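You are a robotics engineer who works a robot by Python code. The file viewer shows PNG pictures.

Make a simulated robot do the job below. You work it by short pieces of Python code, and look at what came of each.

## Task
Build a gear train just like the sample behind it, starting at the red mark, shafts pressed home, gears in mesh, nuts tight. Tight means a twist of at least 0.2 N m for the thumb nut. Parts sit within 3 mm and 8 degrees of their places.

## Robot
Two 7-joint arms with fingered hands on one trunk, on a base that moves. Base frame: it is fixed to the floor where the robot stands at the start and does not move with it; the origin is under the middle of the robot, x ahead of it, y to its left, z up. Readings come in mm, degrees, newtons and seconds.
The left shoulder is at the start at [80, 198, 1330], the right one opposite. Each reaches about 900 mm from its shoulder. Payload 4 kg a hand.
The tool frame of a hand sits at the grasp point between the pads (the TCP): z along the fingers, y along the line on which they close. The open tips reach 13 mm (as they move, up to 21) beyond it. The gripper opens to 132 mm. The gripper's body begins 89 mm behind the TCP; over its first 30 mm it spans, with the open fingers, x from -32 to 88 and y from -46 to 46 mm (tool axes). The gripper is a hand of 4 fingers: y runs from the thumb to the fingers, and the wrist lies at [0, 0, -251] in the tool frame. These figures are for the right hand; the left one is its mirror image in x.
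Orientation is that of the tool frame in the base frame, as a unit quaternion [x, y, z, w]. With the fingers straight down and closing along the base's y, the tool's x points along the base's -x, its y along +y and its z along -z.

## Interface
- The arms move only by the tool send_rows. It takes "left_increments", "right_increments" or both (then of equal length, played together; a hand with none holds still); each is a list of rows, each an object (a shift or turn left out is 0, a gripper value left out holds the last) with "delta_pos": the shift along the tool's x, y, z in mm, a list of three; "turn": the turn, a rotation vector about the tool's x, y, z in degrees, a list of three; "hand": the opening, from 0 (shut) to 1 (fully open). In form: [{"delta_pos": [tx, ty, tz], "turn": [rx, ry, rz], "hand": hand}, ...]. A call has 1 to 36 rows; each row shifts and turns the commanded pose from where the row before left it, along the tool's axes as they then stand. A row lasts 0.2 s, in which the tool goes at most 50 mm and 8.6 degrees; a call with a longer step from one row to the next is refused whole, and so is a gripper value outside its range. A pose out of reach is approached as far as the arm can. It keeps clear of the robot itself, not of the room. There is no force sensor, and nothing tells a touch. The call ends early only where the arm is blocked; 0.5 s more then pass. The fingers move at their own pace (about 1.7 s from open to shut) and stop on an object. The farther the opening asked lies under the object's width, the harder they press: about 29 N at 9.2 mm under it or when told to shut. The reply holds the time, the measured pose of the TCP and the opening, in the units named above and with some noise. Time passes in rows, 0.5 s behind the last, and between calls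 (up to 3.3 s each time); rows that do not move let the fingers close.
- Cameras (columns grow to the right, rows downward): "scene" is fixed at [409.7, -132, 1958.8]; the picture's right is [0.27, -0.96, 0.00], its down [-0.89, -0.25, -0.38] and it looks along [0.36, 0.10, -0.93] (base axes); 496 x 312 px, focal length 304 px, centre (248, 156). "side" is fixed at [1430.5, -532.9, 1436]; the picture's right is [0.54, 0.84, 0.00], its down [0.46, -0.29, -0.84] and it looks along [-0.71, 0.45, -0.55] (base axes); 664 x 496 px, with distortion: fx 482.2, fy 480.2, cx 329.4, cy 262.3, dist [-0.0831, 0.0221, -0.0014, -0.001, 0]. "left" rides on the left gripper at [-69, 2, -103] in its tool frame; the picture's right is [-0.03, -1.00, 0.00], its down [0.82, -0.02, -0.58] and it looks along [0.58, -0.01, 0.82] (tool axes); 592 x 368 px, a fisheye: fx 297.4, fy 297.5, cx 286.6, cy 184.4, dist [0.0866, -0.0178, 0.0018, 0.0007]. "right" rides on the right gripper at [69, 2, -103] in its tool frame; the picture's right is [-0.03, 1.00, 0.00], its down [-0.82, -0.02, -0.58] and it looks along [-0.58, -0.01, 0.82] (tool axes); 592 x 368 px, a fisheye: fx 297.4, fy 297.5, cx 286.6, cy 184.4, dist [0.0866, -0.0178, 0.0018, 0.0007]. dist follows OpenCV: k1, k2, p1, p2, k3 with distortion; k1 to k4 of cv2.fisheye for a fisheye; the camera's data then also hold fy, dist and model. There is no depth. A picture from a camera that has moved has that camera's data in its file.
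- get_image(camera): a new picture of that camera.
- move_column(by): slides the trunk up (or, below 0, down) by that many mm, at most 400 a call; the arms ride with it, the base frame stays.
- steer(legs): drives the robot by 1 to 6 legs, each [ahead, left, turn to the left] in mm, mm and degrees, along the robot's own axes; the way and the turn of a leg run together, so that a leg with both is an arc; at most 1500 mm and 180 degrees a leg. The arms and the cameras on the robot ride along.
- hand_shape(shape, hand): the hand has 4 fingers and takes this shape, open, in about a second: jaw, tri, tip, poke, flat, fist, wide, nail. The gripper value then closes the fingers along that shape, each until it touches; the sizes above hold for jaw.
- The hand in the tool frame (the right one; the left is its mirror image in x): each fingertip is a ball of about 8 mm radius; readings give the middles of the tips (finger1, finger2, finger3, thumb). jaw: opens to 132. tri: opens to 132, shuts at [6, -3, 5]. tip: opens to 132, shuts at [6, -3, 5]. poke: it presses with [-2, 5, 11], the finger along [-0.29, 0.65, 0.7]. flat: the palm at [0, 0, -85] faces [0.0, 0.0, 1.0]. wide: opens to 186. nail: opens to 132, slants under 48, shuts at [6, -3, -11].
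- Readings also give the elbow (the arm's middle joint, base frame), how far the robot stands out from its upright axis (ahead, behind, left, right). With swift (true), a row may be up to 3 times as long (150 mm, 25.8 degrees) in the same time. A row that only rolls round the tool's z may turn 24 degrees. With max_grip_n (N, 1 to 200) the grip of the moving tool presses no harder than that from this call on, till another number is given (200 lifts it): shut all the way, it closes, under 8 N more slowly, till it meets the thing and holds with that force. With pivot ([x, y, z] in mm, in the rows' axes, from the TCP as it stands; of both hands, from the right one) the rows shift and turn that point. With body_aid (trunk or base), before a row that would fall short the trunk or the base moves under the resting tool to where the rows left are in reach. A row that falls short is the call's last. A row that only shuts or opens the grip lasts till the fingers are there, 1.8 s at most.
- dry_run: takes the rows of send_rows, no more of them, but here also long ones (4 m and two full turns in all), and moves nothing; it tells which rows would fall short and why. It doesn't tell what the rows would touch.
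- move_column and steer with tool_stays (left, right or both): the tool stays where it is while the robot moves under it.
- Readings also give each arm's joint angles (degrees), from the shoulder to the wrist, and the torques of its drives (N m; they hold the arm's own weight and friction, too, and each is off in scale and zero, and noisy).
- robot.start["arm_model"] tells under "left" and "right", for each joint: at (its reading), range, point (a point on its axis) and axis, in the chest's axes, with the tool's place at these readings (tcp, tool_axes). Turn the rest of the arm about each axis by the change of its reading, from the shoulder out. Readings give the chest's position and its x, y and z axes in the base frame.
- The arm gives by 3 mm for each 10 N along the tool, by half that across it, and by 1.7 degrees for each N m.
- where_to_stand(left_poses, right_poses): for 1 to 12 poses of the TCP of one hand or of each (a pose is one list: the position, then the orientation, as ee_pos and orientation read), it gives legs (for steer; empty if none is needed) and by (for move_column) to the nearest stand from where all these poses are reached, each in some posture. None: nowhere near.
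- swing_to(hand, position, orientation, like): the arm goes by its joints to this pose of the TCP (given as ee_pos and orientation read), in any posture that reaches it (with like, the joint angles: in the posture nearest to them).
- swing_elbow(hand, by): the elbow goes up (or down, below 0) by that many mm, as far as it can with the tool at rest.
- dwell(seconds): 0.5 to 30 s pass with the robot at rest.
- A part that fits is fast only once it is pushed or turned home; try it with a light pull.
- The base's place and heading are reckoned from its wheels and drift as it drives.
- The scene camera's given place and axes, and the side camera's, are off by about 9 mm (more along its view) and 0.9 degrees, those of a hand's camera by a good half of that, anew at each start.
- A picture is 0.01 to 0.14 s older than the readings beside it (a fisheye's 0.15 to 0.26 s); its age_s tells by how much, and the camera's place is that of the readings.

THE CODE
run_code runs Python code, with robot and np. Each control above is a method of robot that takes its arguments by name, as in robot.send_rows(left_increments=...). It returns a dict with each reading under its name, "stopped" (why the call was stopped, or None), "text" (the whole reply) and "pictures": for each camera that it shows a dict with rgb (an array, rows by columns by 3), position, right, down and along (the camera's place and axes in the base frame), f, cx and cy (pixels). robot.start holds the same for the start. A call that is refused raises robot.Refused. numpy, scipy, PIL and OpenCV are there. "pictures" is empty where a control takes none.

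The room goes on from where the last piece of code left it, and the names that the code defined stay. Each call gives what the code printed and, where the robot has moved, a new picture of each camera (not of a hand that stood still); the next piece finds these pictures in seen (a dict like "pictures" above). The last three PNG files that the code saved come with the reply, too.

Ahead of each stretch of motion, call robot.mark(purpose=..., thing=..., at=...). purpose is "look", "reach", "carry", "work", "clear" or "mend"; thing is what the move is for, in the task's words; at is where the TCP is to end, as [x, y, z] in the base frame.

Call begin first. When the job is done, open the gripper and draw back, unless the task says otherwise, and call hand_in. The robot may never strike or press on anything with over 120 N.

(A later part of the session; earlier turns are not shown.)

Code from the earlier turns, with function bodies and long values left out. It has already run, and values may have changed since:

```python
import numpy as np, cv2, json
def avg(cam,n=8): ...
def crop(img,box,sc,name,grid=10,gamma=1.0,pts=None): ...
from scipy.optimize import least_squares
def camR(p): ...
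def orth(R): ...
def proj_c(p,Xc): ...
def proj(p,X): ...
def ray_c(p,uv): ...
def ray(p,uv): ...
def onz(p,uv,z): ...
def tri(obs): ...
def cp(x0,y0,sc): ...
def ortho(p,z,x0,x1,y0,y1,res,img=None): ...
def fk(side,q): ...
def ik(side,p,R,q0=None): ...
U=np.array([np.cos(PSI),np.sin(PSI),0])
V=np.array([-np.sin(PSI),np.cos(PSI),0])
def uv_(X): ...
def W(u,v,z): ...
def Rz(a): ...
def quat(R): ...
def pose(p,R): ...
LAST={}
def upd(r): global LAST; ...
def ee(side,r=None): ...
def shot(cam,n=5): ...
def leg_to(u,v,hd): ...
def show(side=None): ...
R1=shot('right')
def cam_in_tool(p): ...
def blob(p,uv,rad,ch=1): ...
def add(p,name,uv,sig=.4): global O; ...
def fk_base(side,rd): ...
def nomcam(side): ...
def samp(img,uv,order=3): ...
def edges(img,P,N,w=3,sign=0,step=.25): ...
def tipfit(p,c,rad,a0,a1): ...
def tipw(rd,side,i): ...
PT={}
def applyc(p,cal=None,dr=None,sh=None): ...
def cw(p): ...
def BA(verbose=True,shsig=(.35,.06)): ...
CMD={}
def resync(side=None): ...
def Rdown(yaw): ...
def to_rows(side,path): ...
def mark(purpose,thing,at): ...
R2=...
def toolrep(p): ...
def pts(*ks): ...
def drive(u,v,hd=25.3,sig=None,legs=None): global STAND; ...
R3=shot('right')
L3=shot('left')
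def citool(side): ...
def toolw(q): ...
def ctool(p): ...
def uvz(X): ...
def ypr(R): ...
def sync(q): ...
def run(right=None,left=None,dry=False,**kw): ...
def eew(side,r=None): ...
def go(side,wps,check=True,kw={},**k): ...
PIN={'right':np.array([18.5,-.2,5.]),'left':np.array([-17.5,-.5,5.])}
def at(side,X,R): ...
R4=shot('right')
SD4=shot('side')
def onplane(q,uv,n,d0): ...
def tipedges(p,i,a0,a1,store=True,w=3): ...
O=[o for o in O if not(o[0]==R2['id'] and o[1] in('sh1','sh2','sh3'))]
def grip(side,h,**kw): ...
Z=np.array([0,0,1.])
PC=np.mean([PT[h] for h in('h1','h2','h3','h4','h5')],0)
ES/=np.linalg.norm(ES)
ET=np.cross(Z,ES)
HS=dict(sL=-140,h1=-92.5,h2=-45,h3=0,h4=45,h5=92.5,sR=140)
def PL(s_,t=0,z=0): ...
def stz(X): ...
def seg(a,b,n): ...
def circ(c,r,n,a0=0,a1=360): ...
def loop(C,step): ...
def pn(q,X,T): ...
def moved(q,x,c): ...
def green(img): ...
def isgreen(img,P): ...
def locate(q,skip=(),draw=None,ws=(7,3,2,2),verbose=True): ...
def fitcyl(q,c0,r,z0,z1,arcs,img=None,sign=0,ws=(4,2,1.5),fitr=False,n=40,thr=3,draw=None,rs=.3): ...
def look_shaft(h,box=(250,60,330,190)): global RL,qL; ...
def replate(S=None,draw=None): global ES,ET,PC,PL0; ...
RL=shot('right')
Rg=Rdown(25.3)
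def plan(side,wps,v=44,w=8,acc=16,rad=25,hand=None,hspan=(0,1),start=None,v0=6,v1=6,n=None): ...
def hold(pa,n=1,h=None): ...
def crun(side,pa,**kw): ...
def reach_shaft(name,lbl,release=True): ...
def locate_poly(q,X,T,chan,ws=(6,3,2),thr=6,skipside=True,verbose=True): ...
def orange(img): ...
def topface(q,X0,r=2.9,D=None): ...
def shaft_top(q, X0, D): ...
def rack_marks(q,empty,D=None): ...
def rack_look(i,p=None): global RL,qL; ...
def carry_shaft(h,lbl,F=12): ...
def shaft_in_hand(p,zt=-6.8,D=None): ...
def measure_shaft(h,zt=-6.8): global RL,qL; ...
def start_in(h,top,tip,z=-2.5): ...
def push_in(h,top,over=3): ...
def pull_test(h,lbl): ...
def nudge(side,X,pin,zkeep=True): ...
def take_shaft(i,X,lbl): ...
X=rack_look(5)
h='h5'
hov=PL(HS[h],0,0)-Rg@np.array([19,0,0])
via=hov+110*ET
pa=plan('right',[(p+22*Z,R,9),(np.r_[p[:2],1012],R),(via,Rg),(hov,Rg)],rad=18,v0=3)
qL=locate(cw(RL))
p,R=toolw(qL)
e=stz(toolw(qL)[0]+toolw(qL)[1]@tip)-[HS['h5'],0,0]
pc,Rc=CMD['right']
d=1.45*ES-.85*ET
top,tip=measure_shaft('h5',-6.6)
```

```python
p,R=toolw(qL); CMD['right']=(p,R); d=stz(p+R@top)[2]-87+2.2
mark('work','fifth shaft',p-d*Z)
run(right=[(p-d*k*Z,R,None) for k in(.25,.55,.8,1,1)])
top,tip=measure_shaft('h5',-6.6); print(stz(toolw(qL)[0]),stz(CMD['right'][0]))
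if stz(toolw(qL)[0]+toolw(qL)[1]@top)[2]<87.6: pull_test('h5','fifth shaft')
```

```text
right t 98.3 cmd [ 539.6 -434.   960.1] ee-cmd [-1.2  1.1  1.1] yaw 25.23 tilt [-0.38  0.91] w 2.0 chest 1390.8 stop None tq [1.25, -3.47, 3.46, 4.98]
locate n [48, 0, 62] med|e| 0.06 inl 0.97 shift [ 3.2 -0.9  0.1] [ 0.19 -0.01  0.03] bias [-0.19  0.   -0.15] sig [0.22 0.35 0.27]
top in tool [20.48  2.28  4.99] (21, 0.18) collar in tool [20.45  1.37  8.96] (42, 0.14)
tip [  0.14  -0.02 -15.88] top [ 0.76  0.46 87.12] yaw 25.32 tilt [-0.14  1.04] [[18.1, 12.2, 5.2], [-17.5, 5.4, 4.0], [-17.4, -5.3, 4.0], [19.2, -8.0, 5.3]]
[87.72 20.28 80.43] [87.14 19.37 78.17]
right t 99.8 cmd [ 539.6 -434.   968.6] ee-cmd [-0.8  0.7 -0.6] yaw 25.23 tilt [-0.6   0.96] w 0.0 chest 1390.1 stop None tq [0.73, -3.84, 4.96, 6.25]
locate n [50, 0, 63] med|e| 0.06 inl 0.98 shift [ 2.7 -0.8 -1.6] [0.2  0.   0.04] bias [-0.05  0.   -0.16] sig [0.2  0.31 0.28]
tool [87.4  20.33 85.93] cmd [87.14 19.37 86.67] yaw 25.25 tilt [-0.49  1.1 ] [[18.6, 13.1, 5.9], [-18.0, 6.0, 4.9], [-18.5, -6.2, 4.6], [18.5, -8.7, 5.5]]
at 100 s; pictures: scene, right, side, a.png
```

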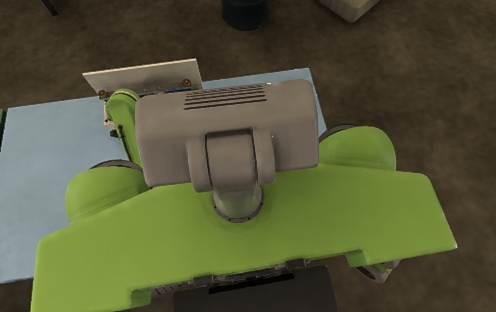

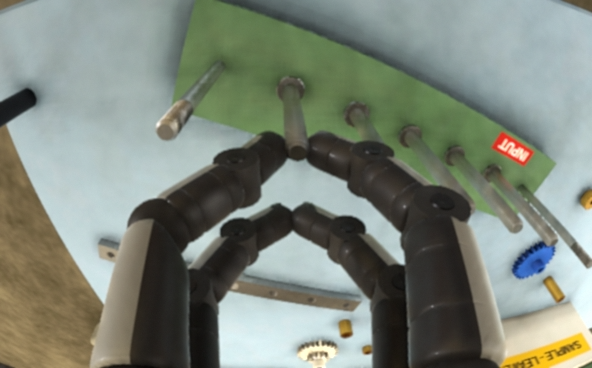

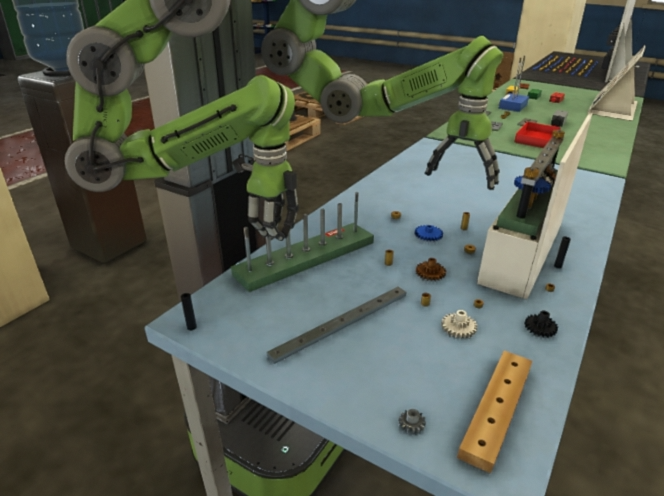

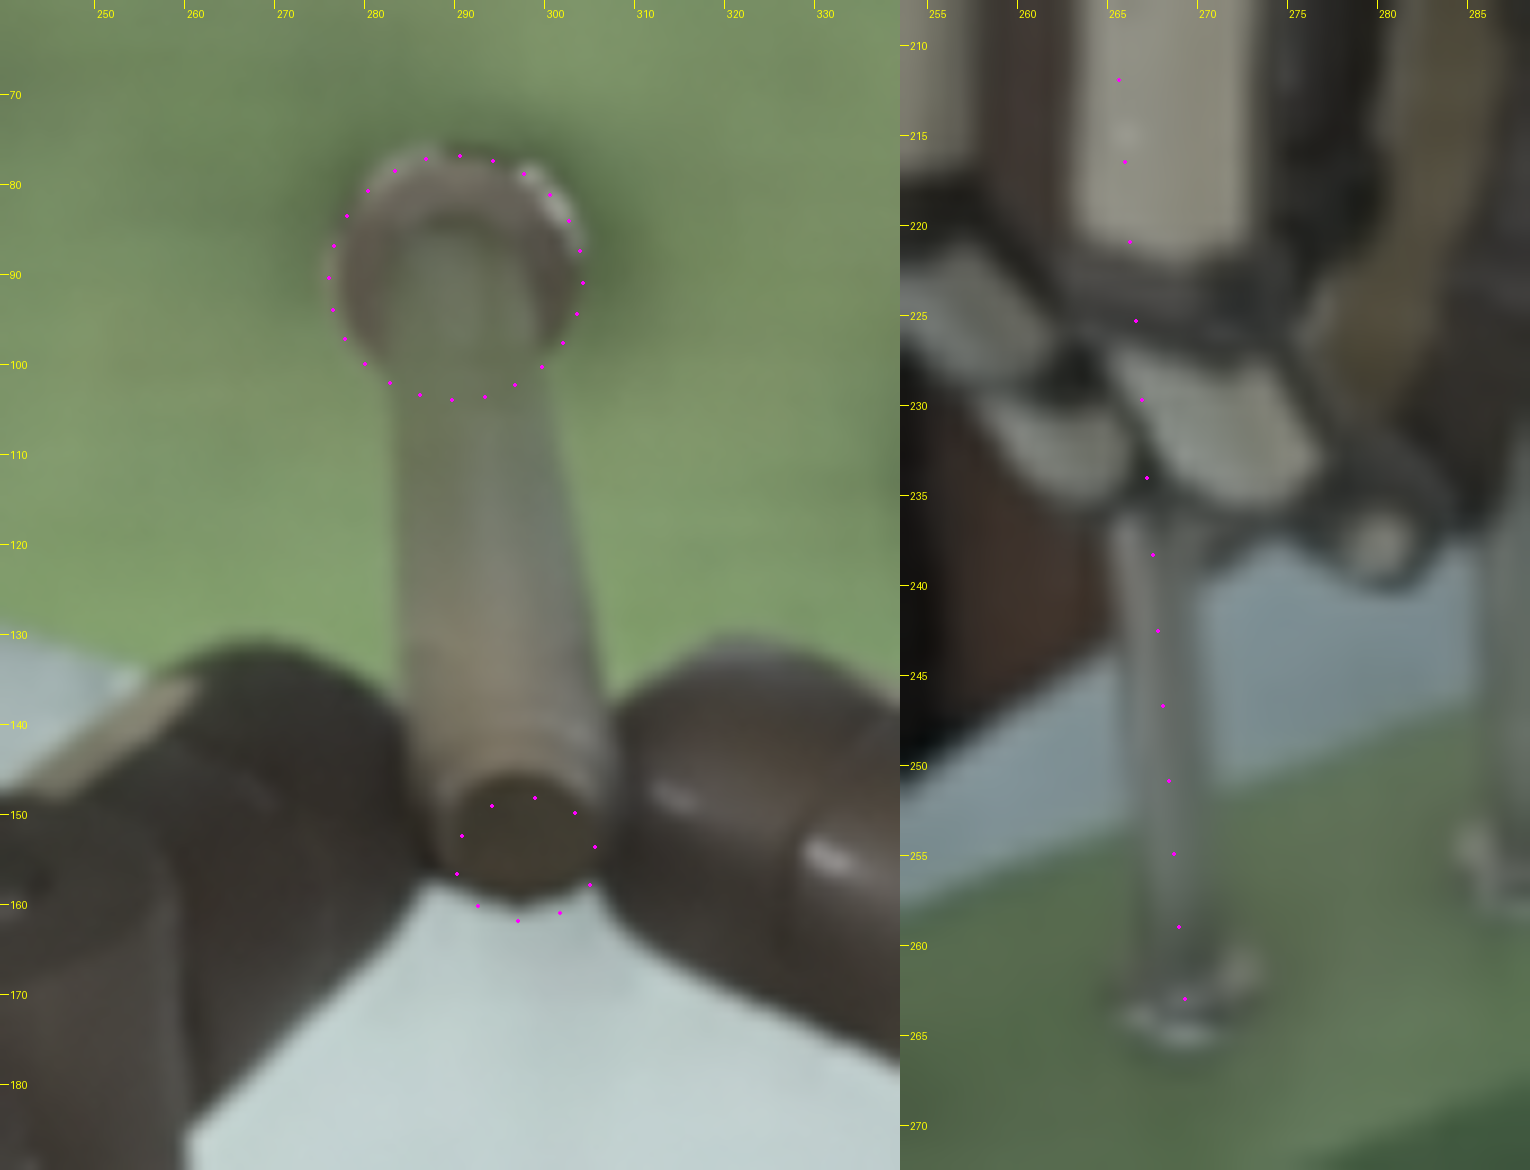

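```python
FREE=[]
def virt(q,target,f,w,h,up=Z):
    """upright pinhole view resampled from a picture"""
    a=np.array(target)-q['position']; a/=np.linalg.norm(a); r=np.cross(a,up); r/=np.linalg.norm(r); d=np.cross(a,r)
    xs,ys=np.meshgrid(np.arange(w)-w/2,np.arange(h)-h/2); D=a+xs.ravel()[:,None]/f*r+ys.ravel()[:,None]/f*d
    uv=proj(q,q['position']+D*100).astype(np.float32)
    im=cv2.remap(q['f32'].astype(np.float32),uv[:,0].reshape(h,w),uv[:,1].reshape(h,w),cv2.INTER_CUBIC)
    return dict(position=q['position'],right=r,down=d,along=a,f=f,cx=w/2,cy=h/2,f32=im)
SS=dict(g=35,br=-12.5,bk=-57.5,w=-102.5,bl=-150)
def sample_pts(v,z0=1011.5):
    return [p for vv in SS.values() for z in(0,11,22,33,44,55,66) for p in proj(v,W(957.5+.015*(vv+57),vv,z0+z))]
v1=virt(cw(R1),W(957,0,1030),3000,1200,700); crop(v1['f32'],(0,0,1200,700),1,'a.png',grid=0,gamma=.6,pts=sample_pts(v1))
Ln=shot('left'); v2=virt(cw(Ln),W(957,-90,1035),1000,1100,800); crop(v2['f32'],(0,0,1100,800),1,'b.png',grid=0,gamma=.55,pts=sample_pts(v2))
# hand outline from the side camera, in the tool's x-z plane
q=cw(SD4); pt,Rt=toolw(cw(R4)); G=[proj(q,pt+Rt@np.array([x,0,z]))[0] for x in range(-100,101,20) for z in range(-320,21,20)]
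crop(SD4['f32'],(470,60,664,350),4,'c.png',grid=20,gamma=.7,pts=G)
```

```text
code2:17: RuntimeWarning: invalid value encountered in power
  if gamma!=1: a=255*(a/255)**gamma
code2:19: RuntimeWarning: invalid value encountered in cast
  im=Image.fromarray(np.clip(a,0,255).astype(np.uint8))
at 100 s; pictures: a.png, b.png, c.png
```

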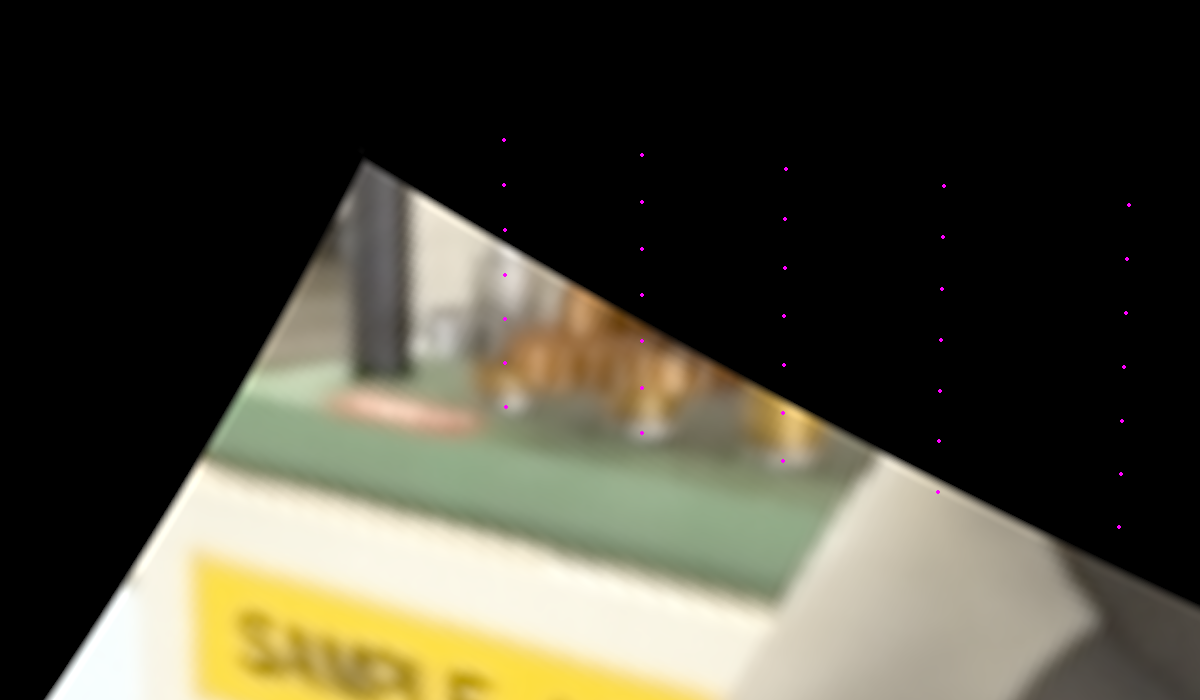

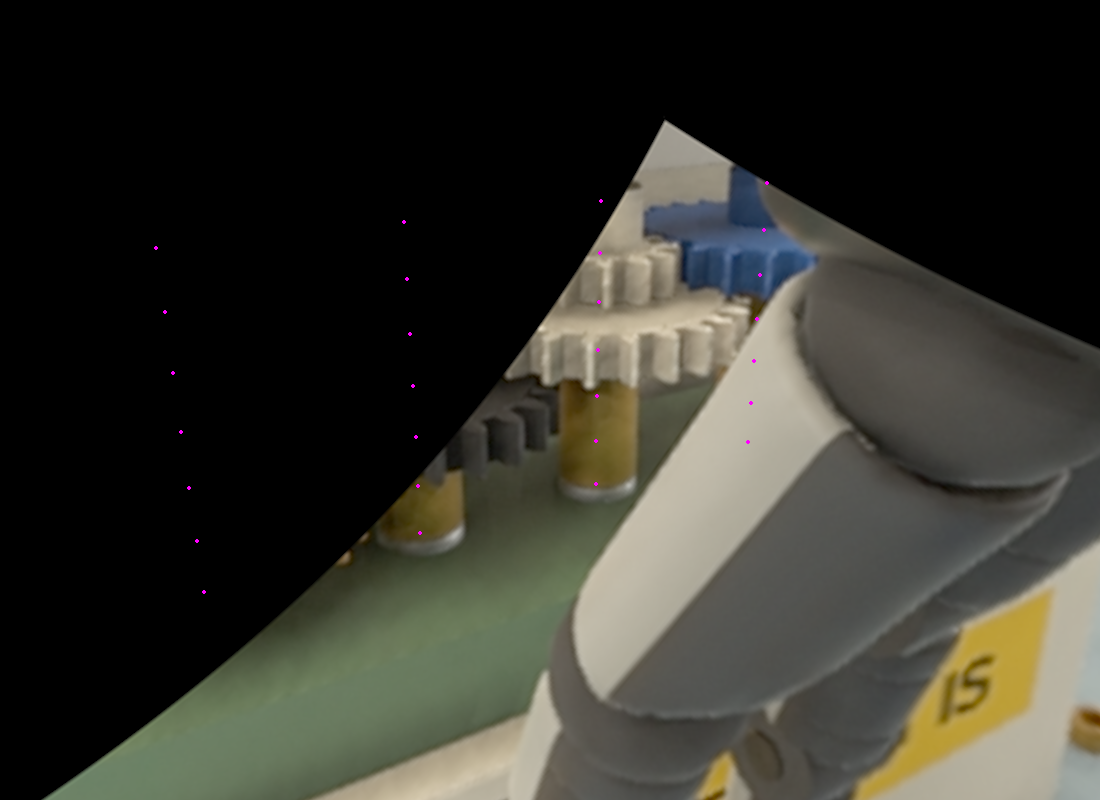

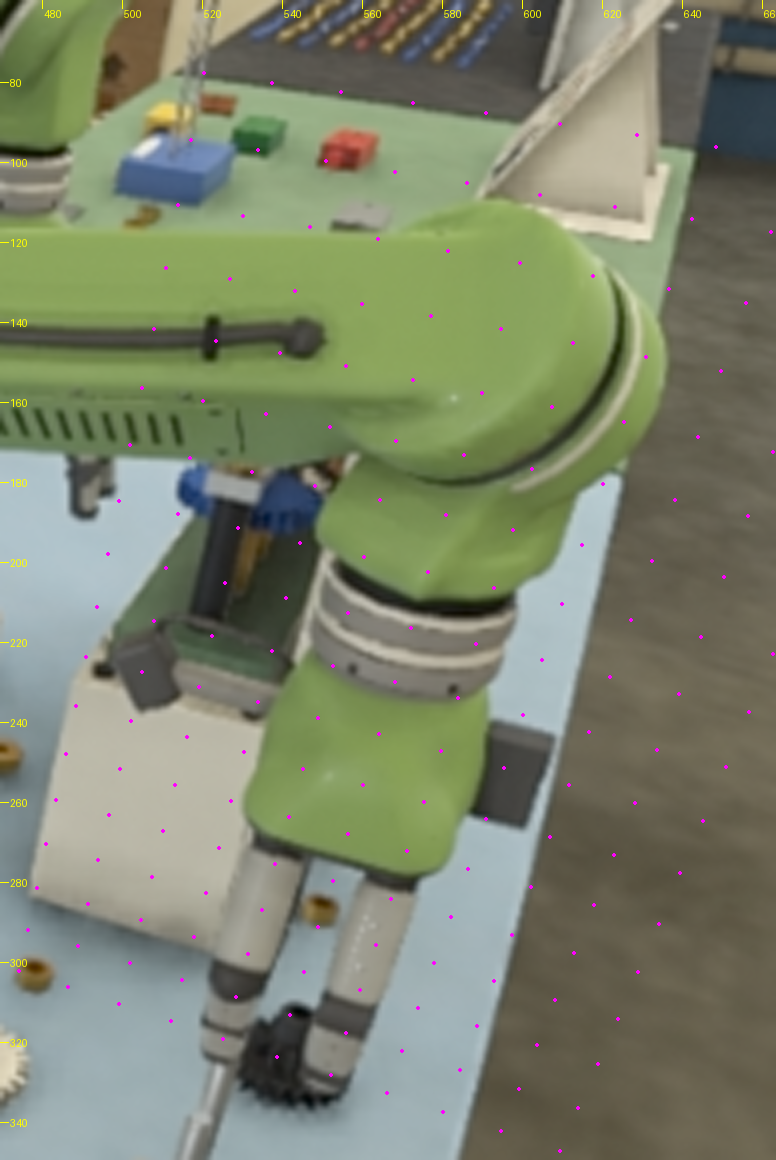

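```python
PIN['right']=np.array([19.0,0,5.]); ZT=PC[2]-22
CMD['right']=(toolw(qL)[0]+1*Z,toolw(qL)[1]); sync(cw(Ln))
p,R=CMD['right']; X=PT['sp10']; hv=at('right',np.r_[X[:2],ZT+28],Rg)
pr=[(p,R,20/132)]+plan('right',[(np.r_[p[:2],1000],Rg),(np.r_[(hv-60*U-30*V)[:2],975],Rg),(hv,Rg)],rad=30,hand=30/132,hspan=(0,.01))
pr=[pr[0]]+[(a_,b_,20/132 if i<3 else 30/132) for i,(a_,b_,c_) in enumerate(pr[1:])]
pl=plan('left',[(W(785,62,1012),Rdown(115.3))],v=15)
mark('reach','short spacer',at('right',np.r_[X[:2],ZT+8],Rg))
t=run(hold(pr),pl,dry=True); assert t.startswith('every'),t
run(hold(pr),pl,max_grip_n=10)
Ln=shot('left'); v2=virt(cw(Ln),W(957,0,1035),1000,1100,800); v2['f32']=np.clip(v2['f32'],0,255); crop(v2['f32'],(0,0,1100,800),1,'b.png',grid=0,gamma=.55,pts=sample_pts(v2))
RL=shot('right'); crop(RL['f32'],(200,60,400,260),6,'a.png',grid=10,gamma=.8)
```

```text
sync left [ 785.9  -46.4 1008.7] yaw 114.98 tilt [-0.1  -0.19]
right t 103.8 cmd [ 951.3 -312.4  892.9] ee-cmd [-2.3 -1.  -2.3] yaw 25.22 tilt [-0.19 -0.31] w 30.4 chest 1396.0 stop None tq [0.72, 15.58, 12.32, 6.67]
left t 103.8 cmd [ 785.   62. 1012.] ee-cmd [0.7 0.2 0.6] yaw 115.41 tilt [-0.06  0.1 ] w 131.9 chest 1396.0 stop None tq [0.98, 7.31, 12.18, 6.9]
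at 104 s; pictures: scene, right, left, side, b.png, a.png
```

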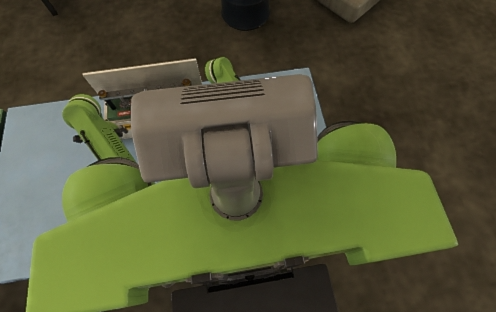

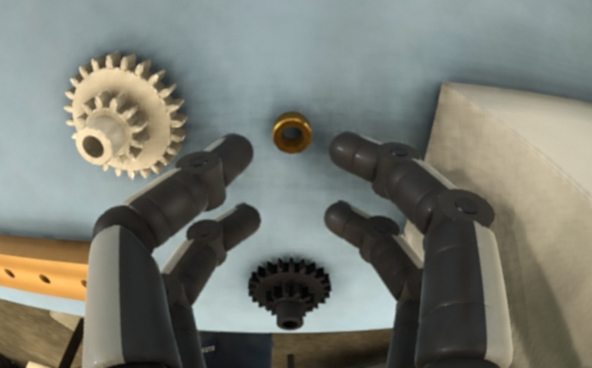

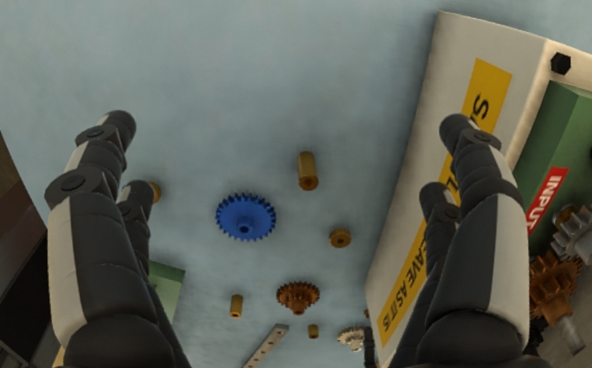

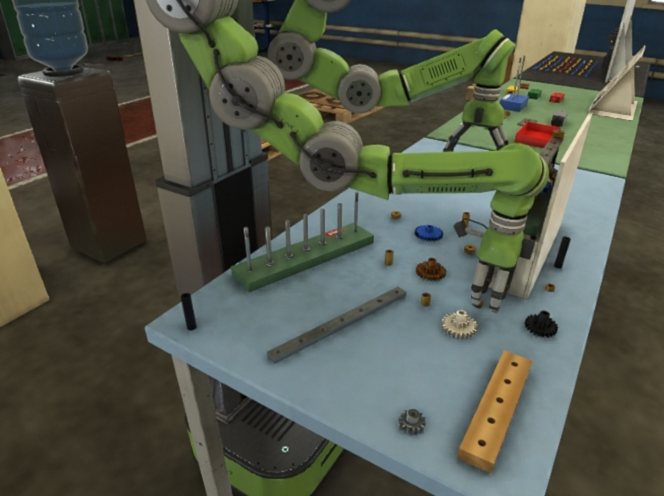

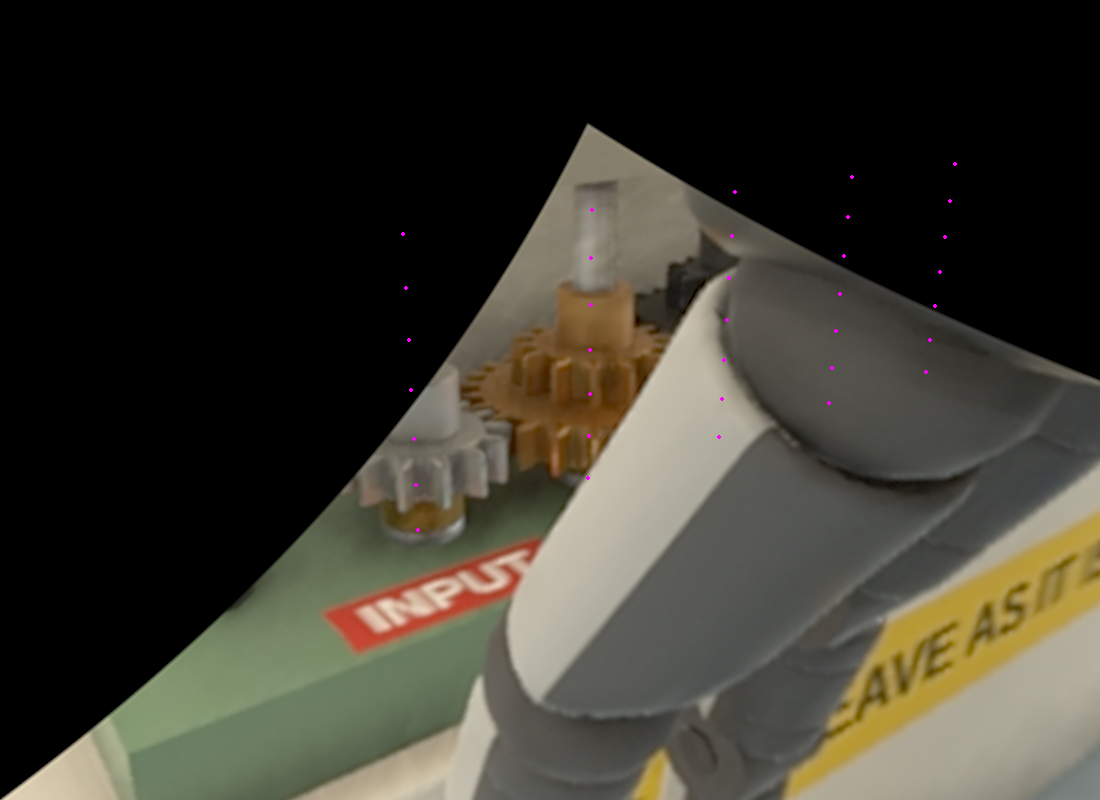

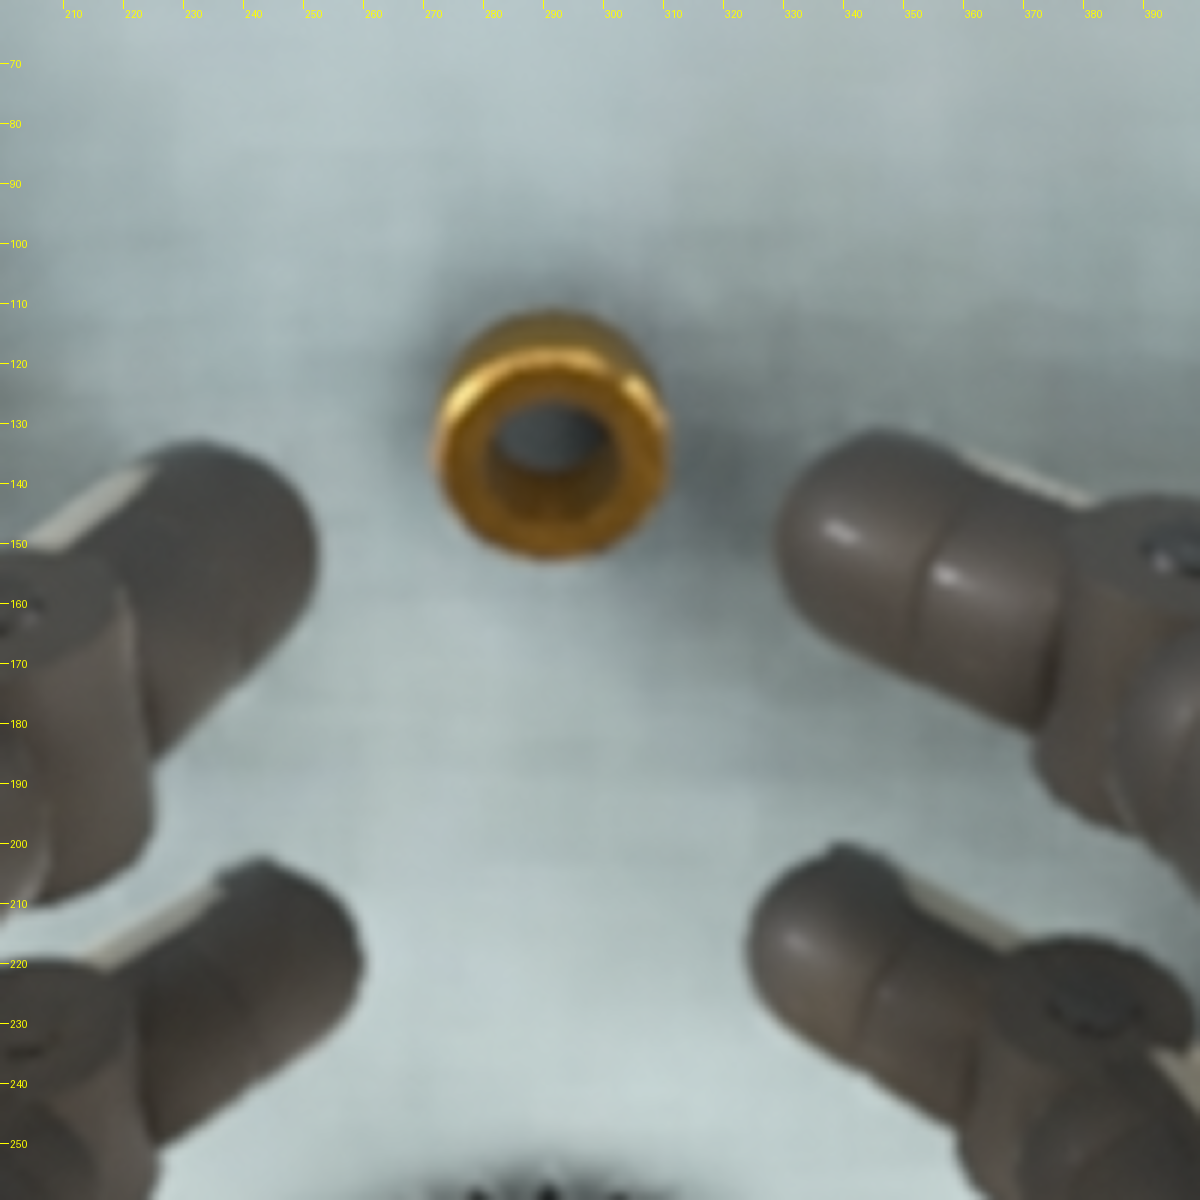

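```python
def fitpart(q,X0,r,h,chan,sign=-1,arcs=[(-180,180)],fit='xyr',D=None,ws=(8,3,1.5),ch=.8,zb=None,tilt=False,thr=2.5):
    """silhouette of an upright cylinder (foot X0, radius r, height h) in world-like frame (z up). fit: which of x,y,z,r,h are free"""
    up=Z if zb is None else zb
    a=np.radians(np.concatenate([np.linspace(a0,a1,max(3,int(abs(a1-a0)/5))) for a0,a1 in arcs])); x=np.r_[X0,r,h,0,0]; idx=['xyzrhab'.index(k) for k in fit]; x00=x.copy()
    def XX(x_,dr=0):
        ax=up+np.r_[x_[5:7],0]; ax/=np.linalg.norm(ax); d=q['position']-x_[:3]-ax*x_[4]/2; e1=d-ax*(d@ax); e1/=np.linalg.norm(e1); e2=np.cross(ax,e1)
        nn=np.outer(np.cos(a),e1)+np.outer(np.sin(a),e2); zz=np.where(np.cos(a)>0,ch*.6,x_[4]-ch*.6)
        X=x_[:3]+(x_[3]+dr)*nn+np.outer(zz,ax); T=np.cross(ax,nn)
        return X,T,nn,ax
    def sides(x_,n=8):
        X,T,nn,ax=XX(x_); d=q['position']-x_[:3]; dh=d-ax*(d@ax); L=np.linalg.norm(dh); e1=dh/L; e2=np.cross(ax,e1); c=min(x_[3]/L,1); out=[];ns=[]
        for sg in(1,-1):
            n_=c*e1+sg*np.sqrt(1-c*c)*e2
            for z in np.linspace(.15,.85,n)*x_[4]: out.append(x_[:3]+x_[3]*n_+z*ax); ns.append(n_)
        return np.array(out),np.tile(ax,(len(out),1)),np.array(ns)
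    ns=int(h/2.5) if h>15 else 0
    def ALL(x_):
        X,T,nn,ax=XX(x_)
        if ns: s_=sides(x_,ns); X,T,nn=np.r_[X,s_[0]],np.r_[T,s_[1]],np.r_[nn,s_[2]]
        return X,T,nn
    for w in ws:
        X,T,nn=ALL(x); P,N=pn(q,X,T); N*=np.sign((N*(proj(q,X+.3*nn)-P)).sum(1))[:,None]
        E,st=edges(chan,P,N,w=w+.5,sign=sign); ok=st>thr
        def f(y):
            x_=x.copy(); x_[idx]=y; return np.r_[((proj(q,ALL(x_)[0])-E)*N).sum(1)[ok]/.3,(y-x00[idx])/np.array([20,20,5,3,5,.05,.05])[idx]]
        rr=least_squares(f,x[idx],loss='cauchy',f_scale=1 if w<4 else 4); x[idx]=rr.x
    if D is not None: D.extend(proj(q,ALL(x)[0][ok]))
    return x,(int(ok.sum()),round(float(np.median(np.abs(rr.fun[:ok.sum()])))*.3,2))
RL=shot('right'); q=cw(RL); D=[]
x,qu=fitpart(q,np.r_[PT['sp10'][:2],ZT],9,10,orange(RL['f32']),fit='xyrh',D=D); print(uvz(x[:3]),x[3:5].round(2),qu,uvz(toolw(q)[0]),ypr(toolw(q)[1]))
for p_ in(R3,L3,R2):
    for nm,h in(('sp10',10),('sp20',21),('sp30',32),('sp40',43),('sp10b',10)):
        uv=proj(cw(p_),PT[nm])[0]
        if any(o[0]==p_['id'] and o[1]==nm for o in O):
            xx,qq=fitpart(cw(p_),np.r_[PT[nm][:2],ZT],9,h,orange(p_['f32']),fit='xyrh',ws=(3,1.5)); print(p_['id'],nm,uvz(xx[:3]),xx[3:5].round(2),qq)
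crop(RL['f32'],(250,95,330,170),12,'a.png',grid=10,gamma=.8,pts=D)
```

```text
[ 936.1 -312.8  859.9] [9.84 0.58] (72, 0.12) [ 949.2 -313.5  892.1] yaw 25.15 tilt [-0.15 -0.29]
11 sp10 [ 932.9 -312.   859.9] [ 7.92 10.81] (72, 0.25)
11 sp10b [1044.7 -182.1  859.9] [ 5.79 13.86] (69, 0.18)
12 sp10 [ 932.2 -313.3  859.9] [ 7.25 11.39] (72, 0.09)
12 sp20 [ 841.5 -363.   859.9] [ 8.1  21.26] (88, 0.1)
12 sp30 [ 717.6 -269.5  859.9] [ 8.15 32.55] (96, 0.08)
12 sp40 [808.7 -22.1 859.9] [ 8.51 43.37] (106, 0.25)
8 sp20 [ 842.1 -360.6  859.9] [ 8.27 20.42] (88, 0.17)
8 sp30 [ 717.4 -267.2  859.9] [ 8.27 32.43] (96, 0.08)
at 104 s; pictures: a.png
```

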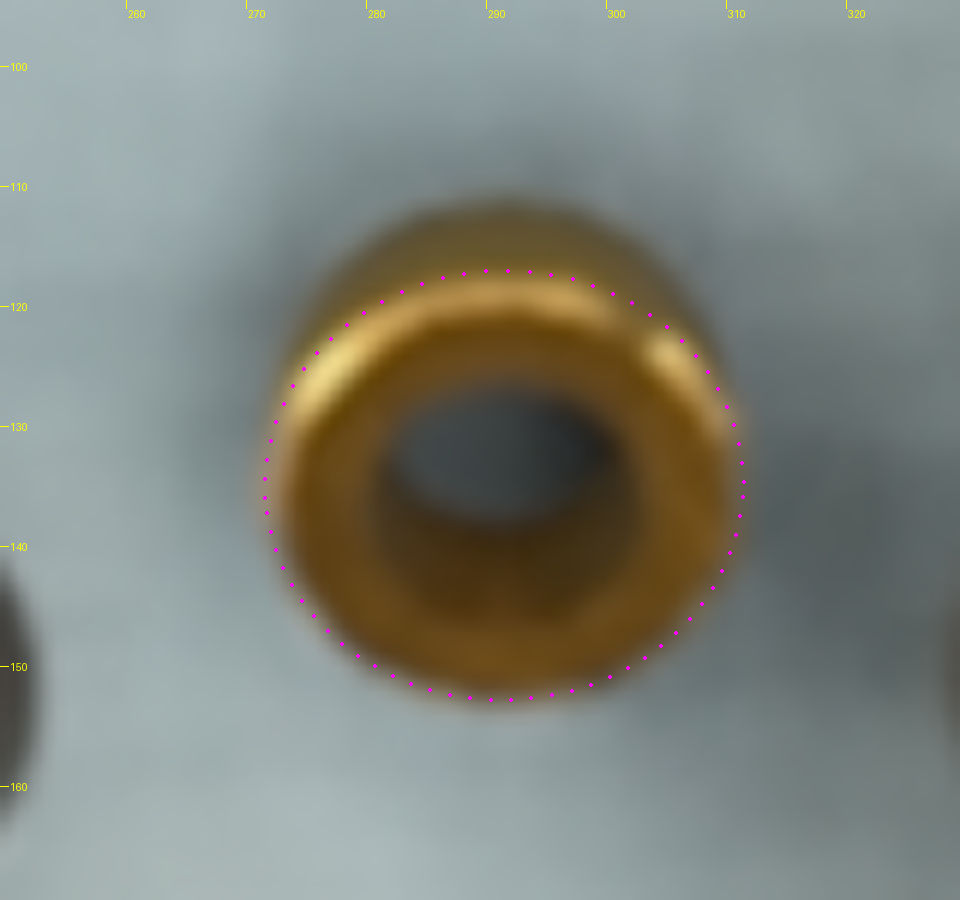

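```python
def brass(img): return 200*(img[:,:,0]-img[:,:,2])/(img[:,:,0]+img[:,:,2]+30)
D=[]
for fit in('xyrh','xyr','xyz'):
    D=[]; x,qu=fitpart(q,np.r_[PT['sp10'][:2],ZT],9,10,brass(RL['f32']),fit=fit,D=D); print(fit,uvz(x[:3]),x[3:5].round(2),qu)
for p_ in(R3,L3,R2):
    for nm,h in(('sp10',10),('sp20',21),('sp30',32),('sp40',43)):
        if any(o[0]==p_['id'] and o[1]==nm for o in O):
            xx,qq=fitpart(cw(p_),np.r_[PT[nm][:2],ZT],9,h,brass(p_['f32']),fit='xyrh',ws=(3,1.5)); print(p_['id'],nm,uvz(xx[:3]),xx[3:5].round(2),qq)
xb,qb=fitcyl(q,x[:2],5.3,x[2]+9.4,x[2]+9.4,[(-180,180)],img=RL['f32'][:,:,0],sign=1,fitr=True,draw=D,ws=(3,1.5)); print('bore',uvz(np.r_[xb[:2],0]),xb[2],qb)
crop(RL['f32'],(250,95,330,170),12,'a.png',grid=10,gamma=.8,pts=D)
```

```text
xyrh [ 932.4 -312.7  859.9] [8.76 8.71] (72, 0.11)
xyr [ 932.1 -312.8  859.9] [ 8.47 10.  ] (72, 0.11)
xyz [ 935.2 -312.7  853.1] [ 9. 10.] (72, 0.1)
11 sp10 [ 932.9 -311.7  859.9] [8.15 8.87] (72, 0.11)
12 sp10 [ 932.2 -313.1  859.9] [6.74 9.34] (72, 0.08)
12 sp20 [ 841.5 -363.2  859.9] [ 7.66 19.23] (88, 0.06)
12 sp30 [ 717.4 -269.7  859.9] [ 7.86 29.22] (96, 0.08)
code64:14: RuntimeWarning: invalid value encountered in sqrt
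  n_=c*e1+sg*np.sqrt(1-c*c)*e2
12 sp40 [808.5 -21.4 859.9] [ 7.82 45.98] (106, 0.16)
8 sp20 [ 842.1 -360.7  859.9] [ 7.81 19.75] (88, 0.11)
8 sp30 [ 717.4 -267.3  859.9] [ 7.99 31.71] (96, 0.05)
bore [ 935.8 -312.8    0. ] 5.5167337596529835 (80, 0.1)
at 104 s; pictures: a.png
```

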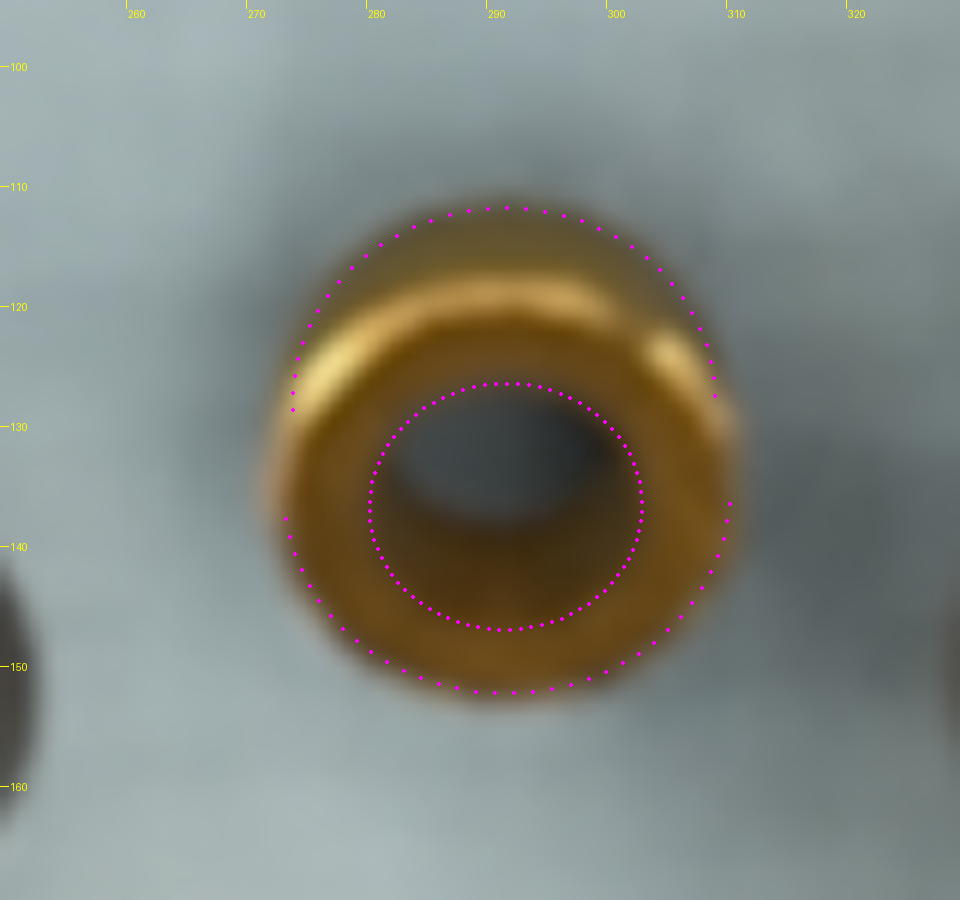

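```python
x,qu=fitpart(q,np.r_[PT['sp10'][:2],ZT],8.6,9.5,brass(RL['f32']),fit='xyr'); X=x[:3]; print(uvz(X),x[3])
p,R=toolw(q); p[2]=891.7; CMD['right']=(p,R); tq0=np.array(LAST['right_joint torques'])
tg=at('right',np.r_[X[:2],ZT+8],Rg)
run(hold(plan('right',[(tg,Rg)],v=8,v1=3)))
RL=shot('right'); q=cw(RL); D=[]
x,qu=fitpart(q,X,8.6,9.5,brass(RL['f32']),fit='xyr',D=D); p,R=toolw(q); print(uvz(x[:3]),x[3],qu,'tool',uvz(p),'in tool',(R.T@(x[:3]-p)).round(2),LAST['right_fingertips'])
crop(RL['f32'],(220,100,360,200),8,'a.png',grid=10,gamma=.8,pts=D)
```

```text
[ 932.2 -312.7  859.9] 8.581254069051502
right t 104.8 cmd [ 951.2 -312.7  872.9] ee-cmd [ 1.1 -0.3  1.7] yaw 25.11 tilt [ 0.09 -0.14] w 30.5 chest 1396.5 stop None tq [0.52, 14.72, 10.24, 5.11]
[ 931.2 -311.9  859.9] 8.602485361095063 (72, 0.13) tool [ 950.5 -312.2  875.3] in tool [19.32  0.39 15.43] [[18.4, 23.2, 5.4], [-18.4, 23.1, 5.5], [-17.8, -23.3, 5.1], [19.1, -23.1, 5.2]]
at 105 s; pictures: scene, right, side, a.png
```

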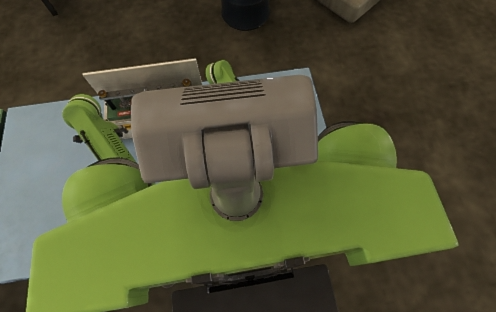

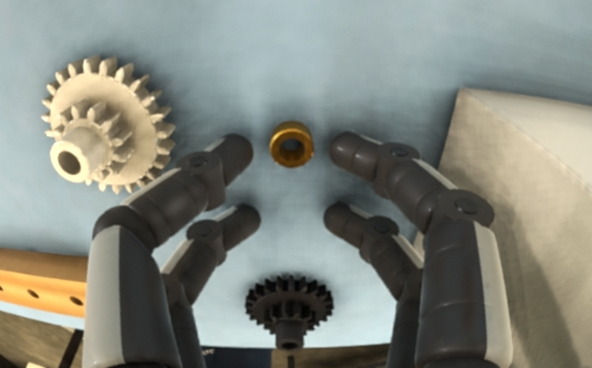

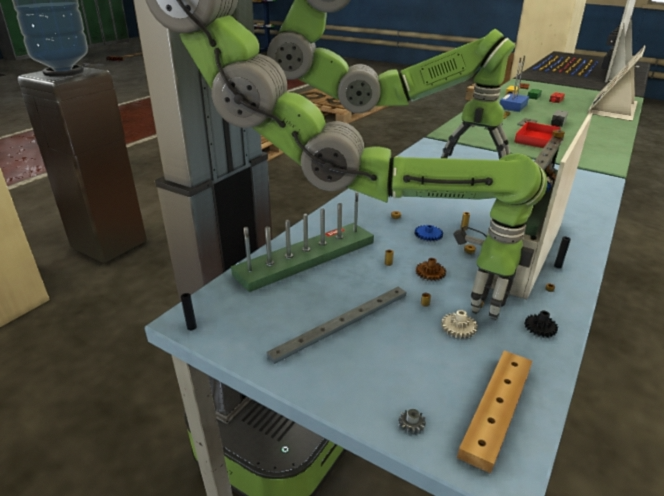

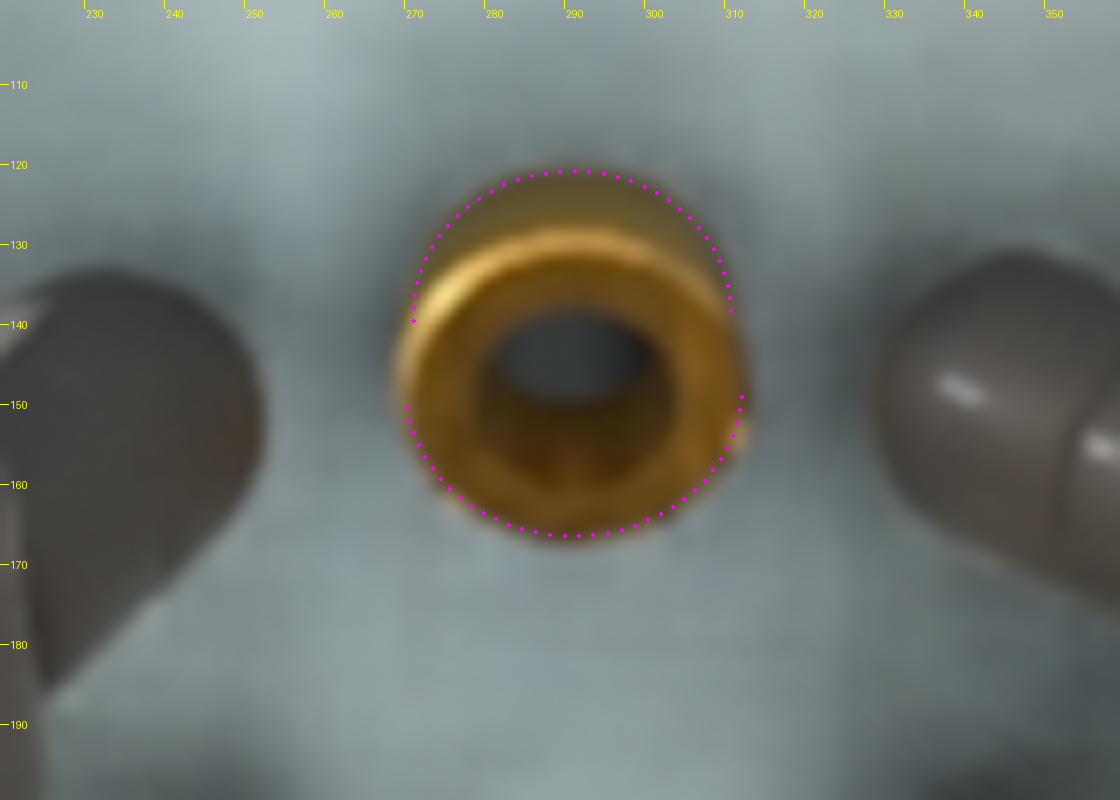

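```python
pc,Rc=CMD['right']; pc=pc+1.2*Z-.3*U
mark('carry','short spacer',PL(HS['h1'],0,20))
run(right=[(pc,Rc,None),(pc,Rc,12/132),(pc,Rc,None),(pc,Rc,None),(pc+3*Z,Rc,None),(pc+10*Z,Rc,None),(pc+20*Z,Rc,None),(pc+20*Z,Rc,None)],max_grip_n=10)
RL=shot('right'); print(LAST['right_fingertips'])
crop(RL['f32'],(220,100,360,240),8,'a.png',grid=10,gamma=.8)
```

```text
right t 107.7 cmd [ 950.9 -312.7  894.1] ee-cmd [ 0.5  0.9 -0.6] yaw 25.22 tilt [-0.16 -0.2 ] w 12.2 chest 1396.1 stop None tq [0.74, 16.83, 12.04, 5.91]
[[17.8, 14.8, 4.6], [-18.3, 8.5, 1.9], [-17.6, -8.1, 3.0], [19.1, -13.8, 5.5]]
at 108 s; pictures: scene, right, side, a.png
```

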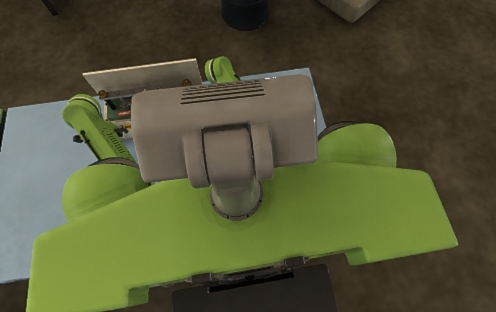

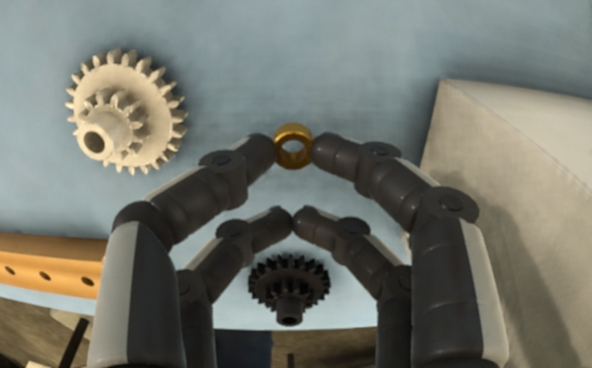

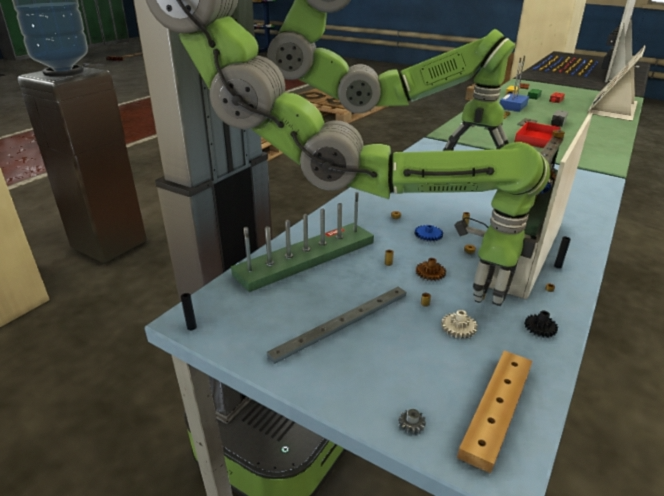

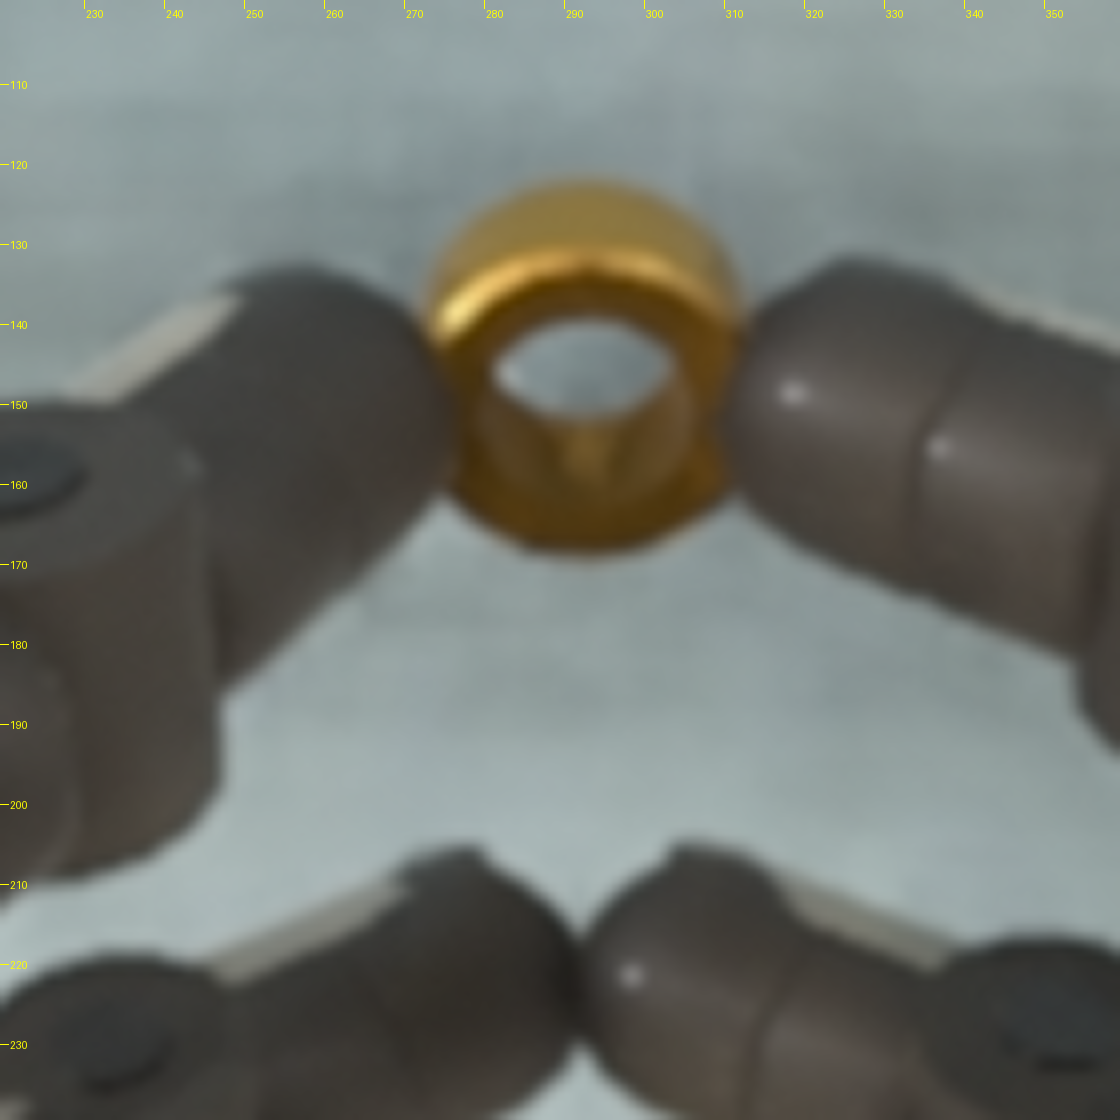

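```python
def yawP(): return float(np.degrees(np.arctan2(ET[1],ET[0])))
Rp=Rdown(yawP()+90); print(yawP())
p,R=CMD['right']; hv=PL(HS['h1'],0,0)-Rp@np.array([19.2,.5,0]); hv[2]=PC[2]+116
mid=np.r_[(.75*p+.25*hv)[:2],1000]
pa=plan('right',[(np.r_[p[:2],935]-10*U,R),(mid,Rdown(45)),(np.r_[(hv+40*ET)[:2],1005],Rp),(hv,Rp)],rad=35)
mark('carry','short spacer',np.r_[hv[:2],PC[2]+21]); print(len(pa)); crun('right',hold(pa)); show('right')
RL=shot('right'); qL=locate(cw(RL),draw=('b.png',(0,0,592,368),3))
crop(RL['f32'],(220,60,360,240),7,'a.png',grid=10,gamma=.8,pts=list(proj(qL,circ(PL(HS['h1'],0,86.7),3.3,12)[0]))+list(proj(qL,circ(PL(HS['h2'],0,86.7),3.3,12)[0]))+list(proj(qL,circ(PL(HS['h1'],0,2),9,20)[0])))
```

```text
3.6804826233703163
13
right t 110.8 cmd [ 595.3 -242.2  997.9] ee-cmd [-0.4 -0.2  0.5] yaw 93.81 tilt [0. 0.] w 12.2 chest 1396.3 stop None tq [0.9, 4.85, 11.09, 5.76]
t 110.8 stop None base [ 388. -312.] 25.4 chest z 1396.3
right [650.4  33.5 998.4] uv [ 602.3 -247.7] z-axis [ 0. -0. -1.] yaw 94.1 w 12.2 q [-63.0, -40.8, 70.2, 88.2, 108.1, 161.4, 12.5] 
   tips [[17.5, 16.2, 4.4], [-18.3, 11.8, 4.4], [-18.5, -11.8, 3.9], [19.2, -13.6, 5.0]]
locate n [26, 0, 64] med|e| 0.11 inl 1.0 shift [ 2.9  0.3 -1.3] [ 0.   -0.    0.11] bias [-0.05  0.   -0.14] sig [0.13 0.19 0.47]
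at 111 s; pictures: scene, right, side, b.png, a.png
```

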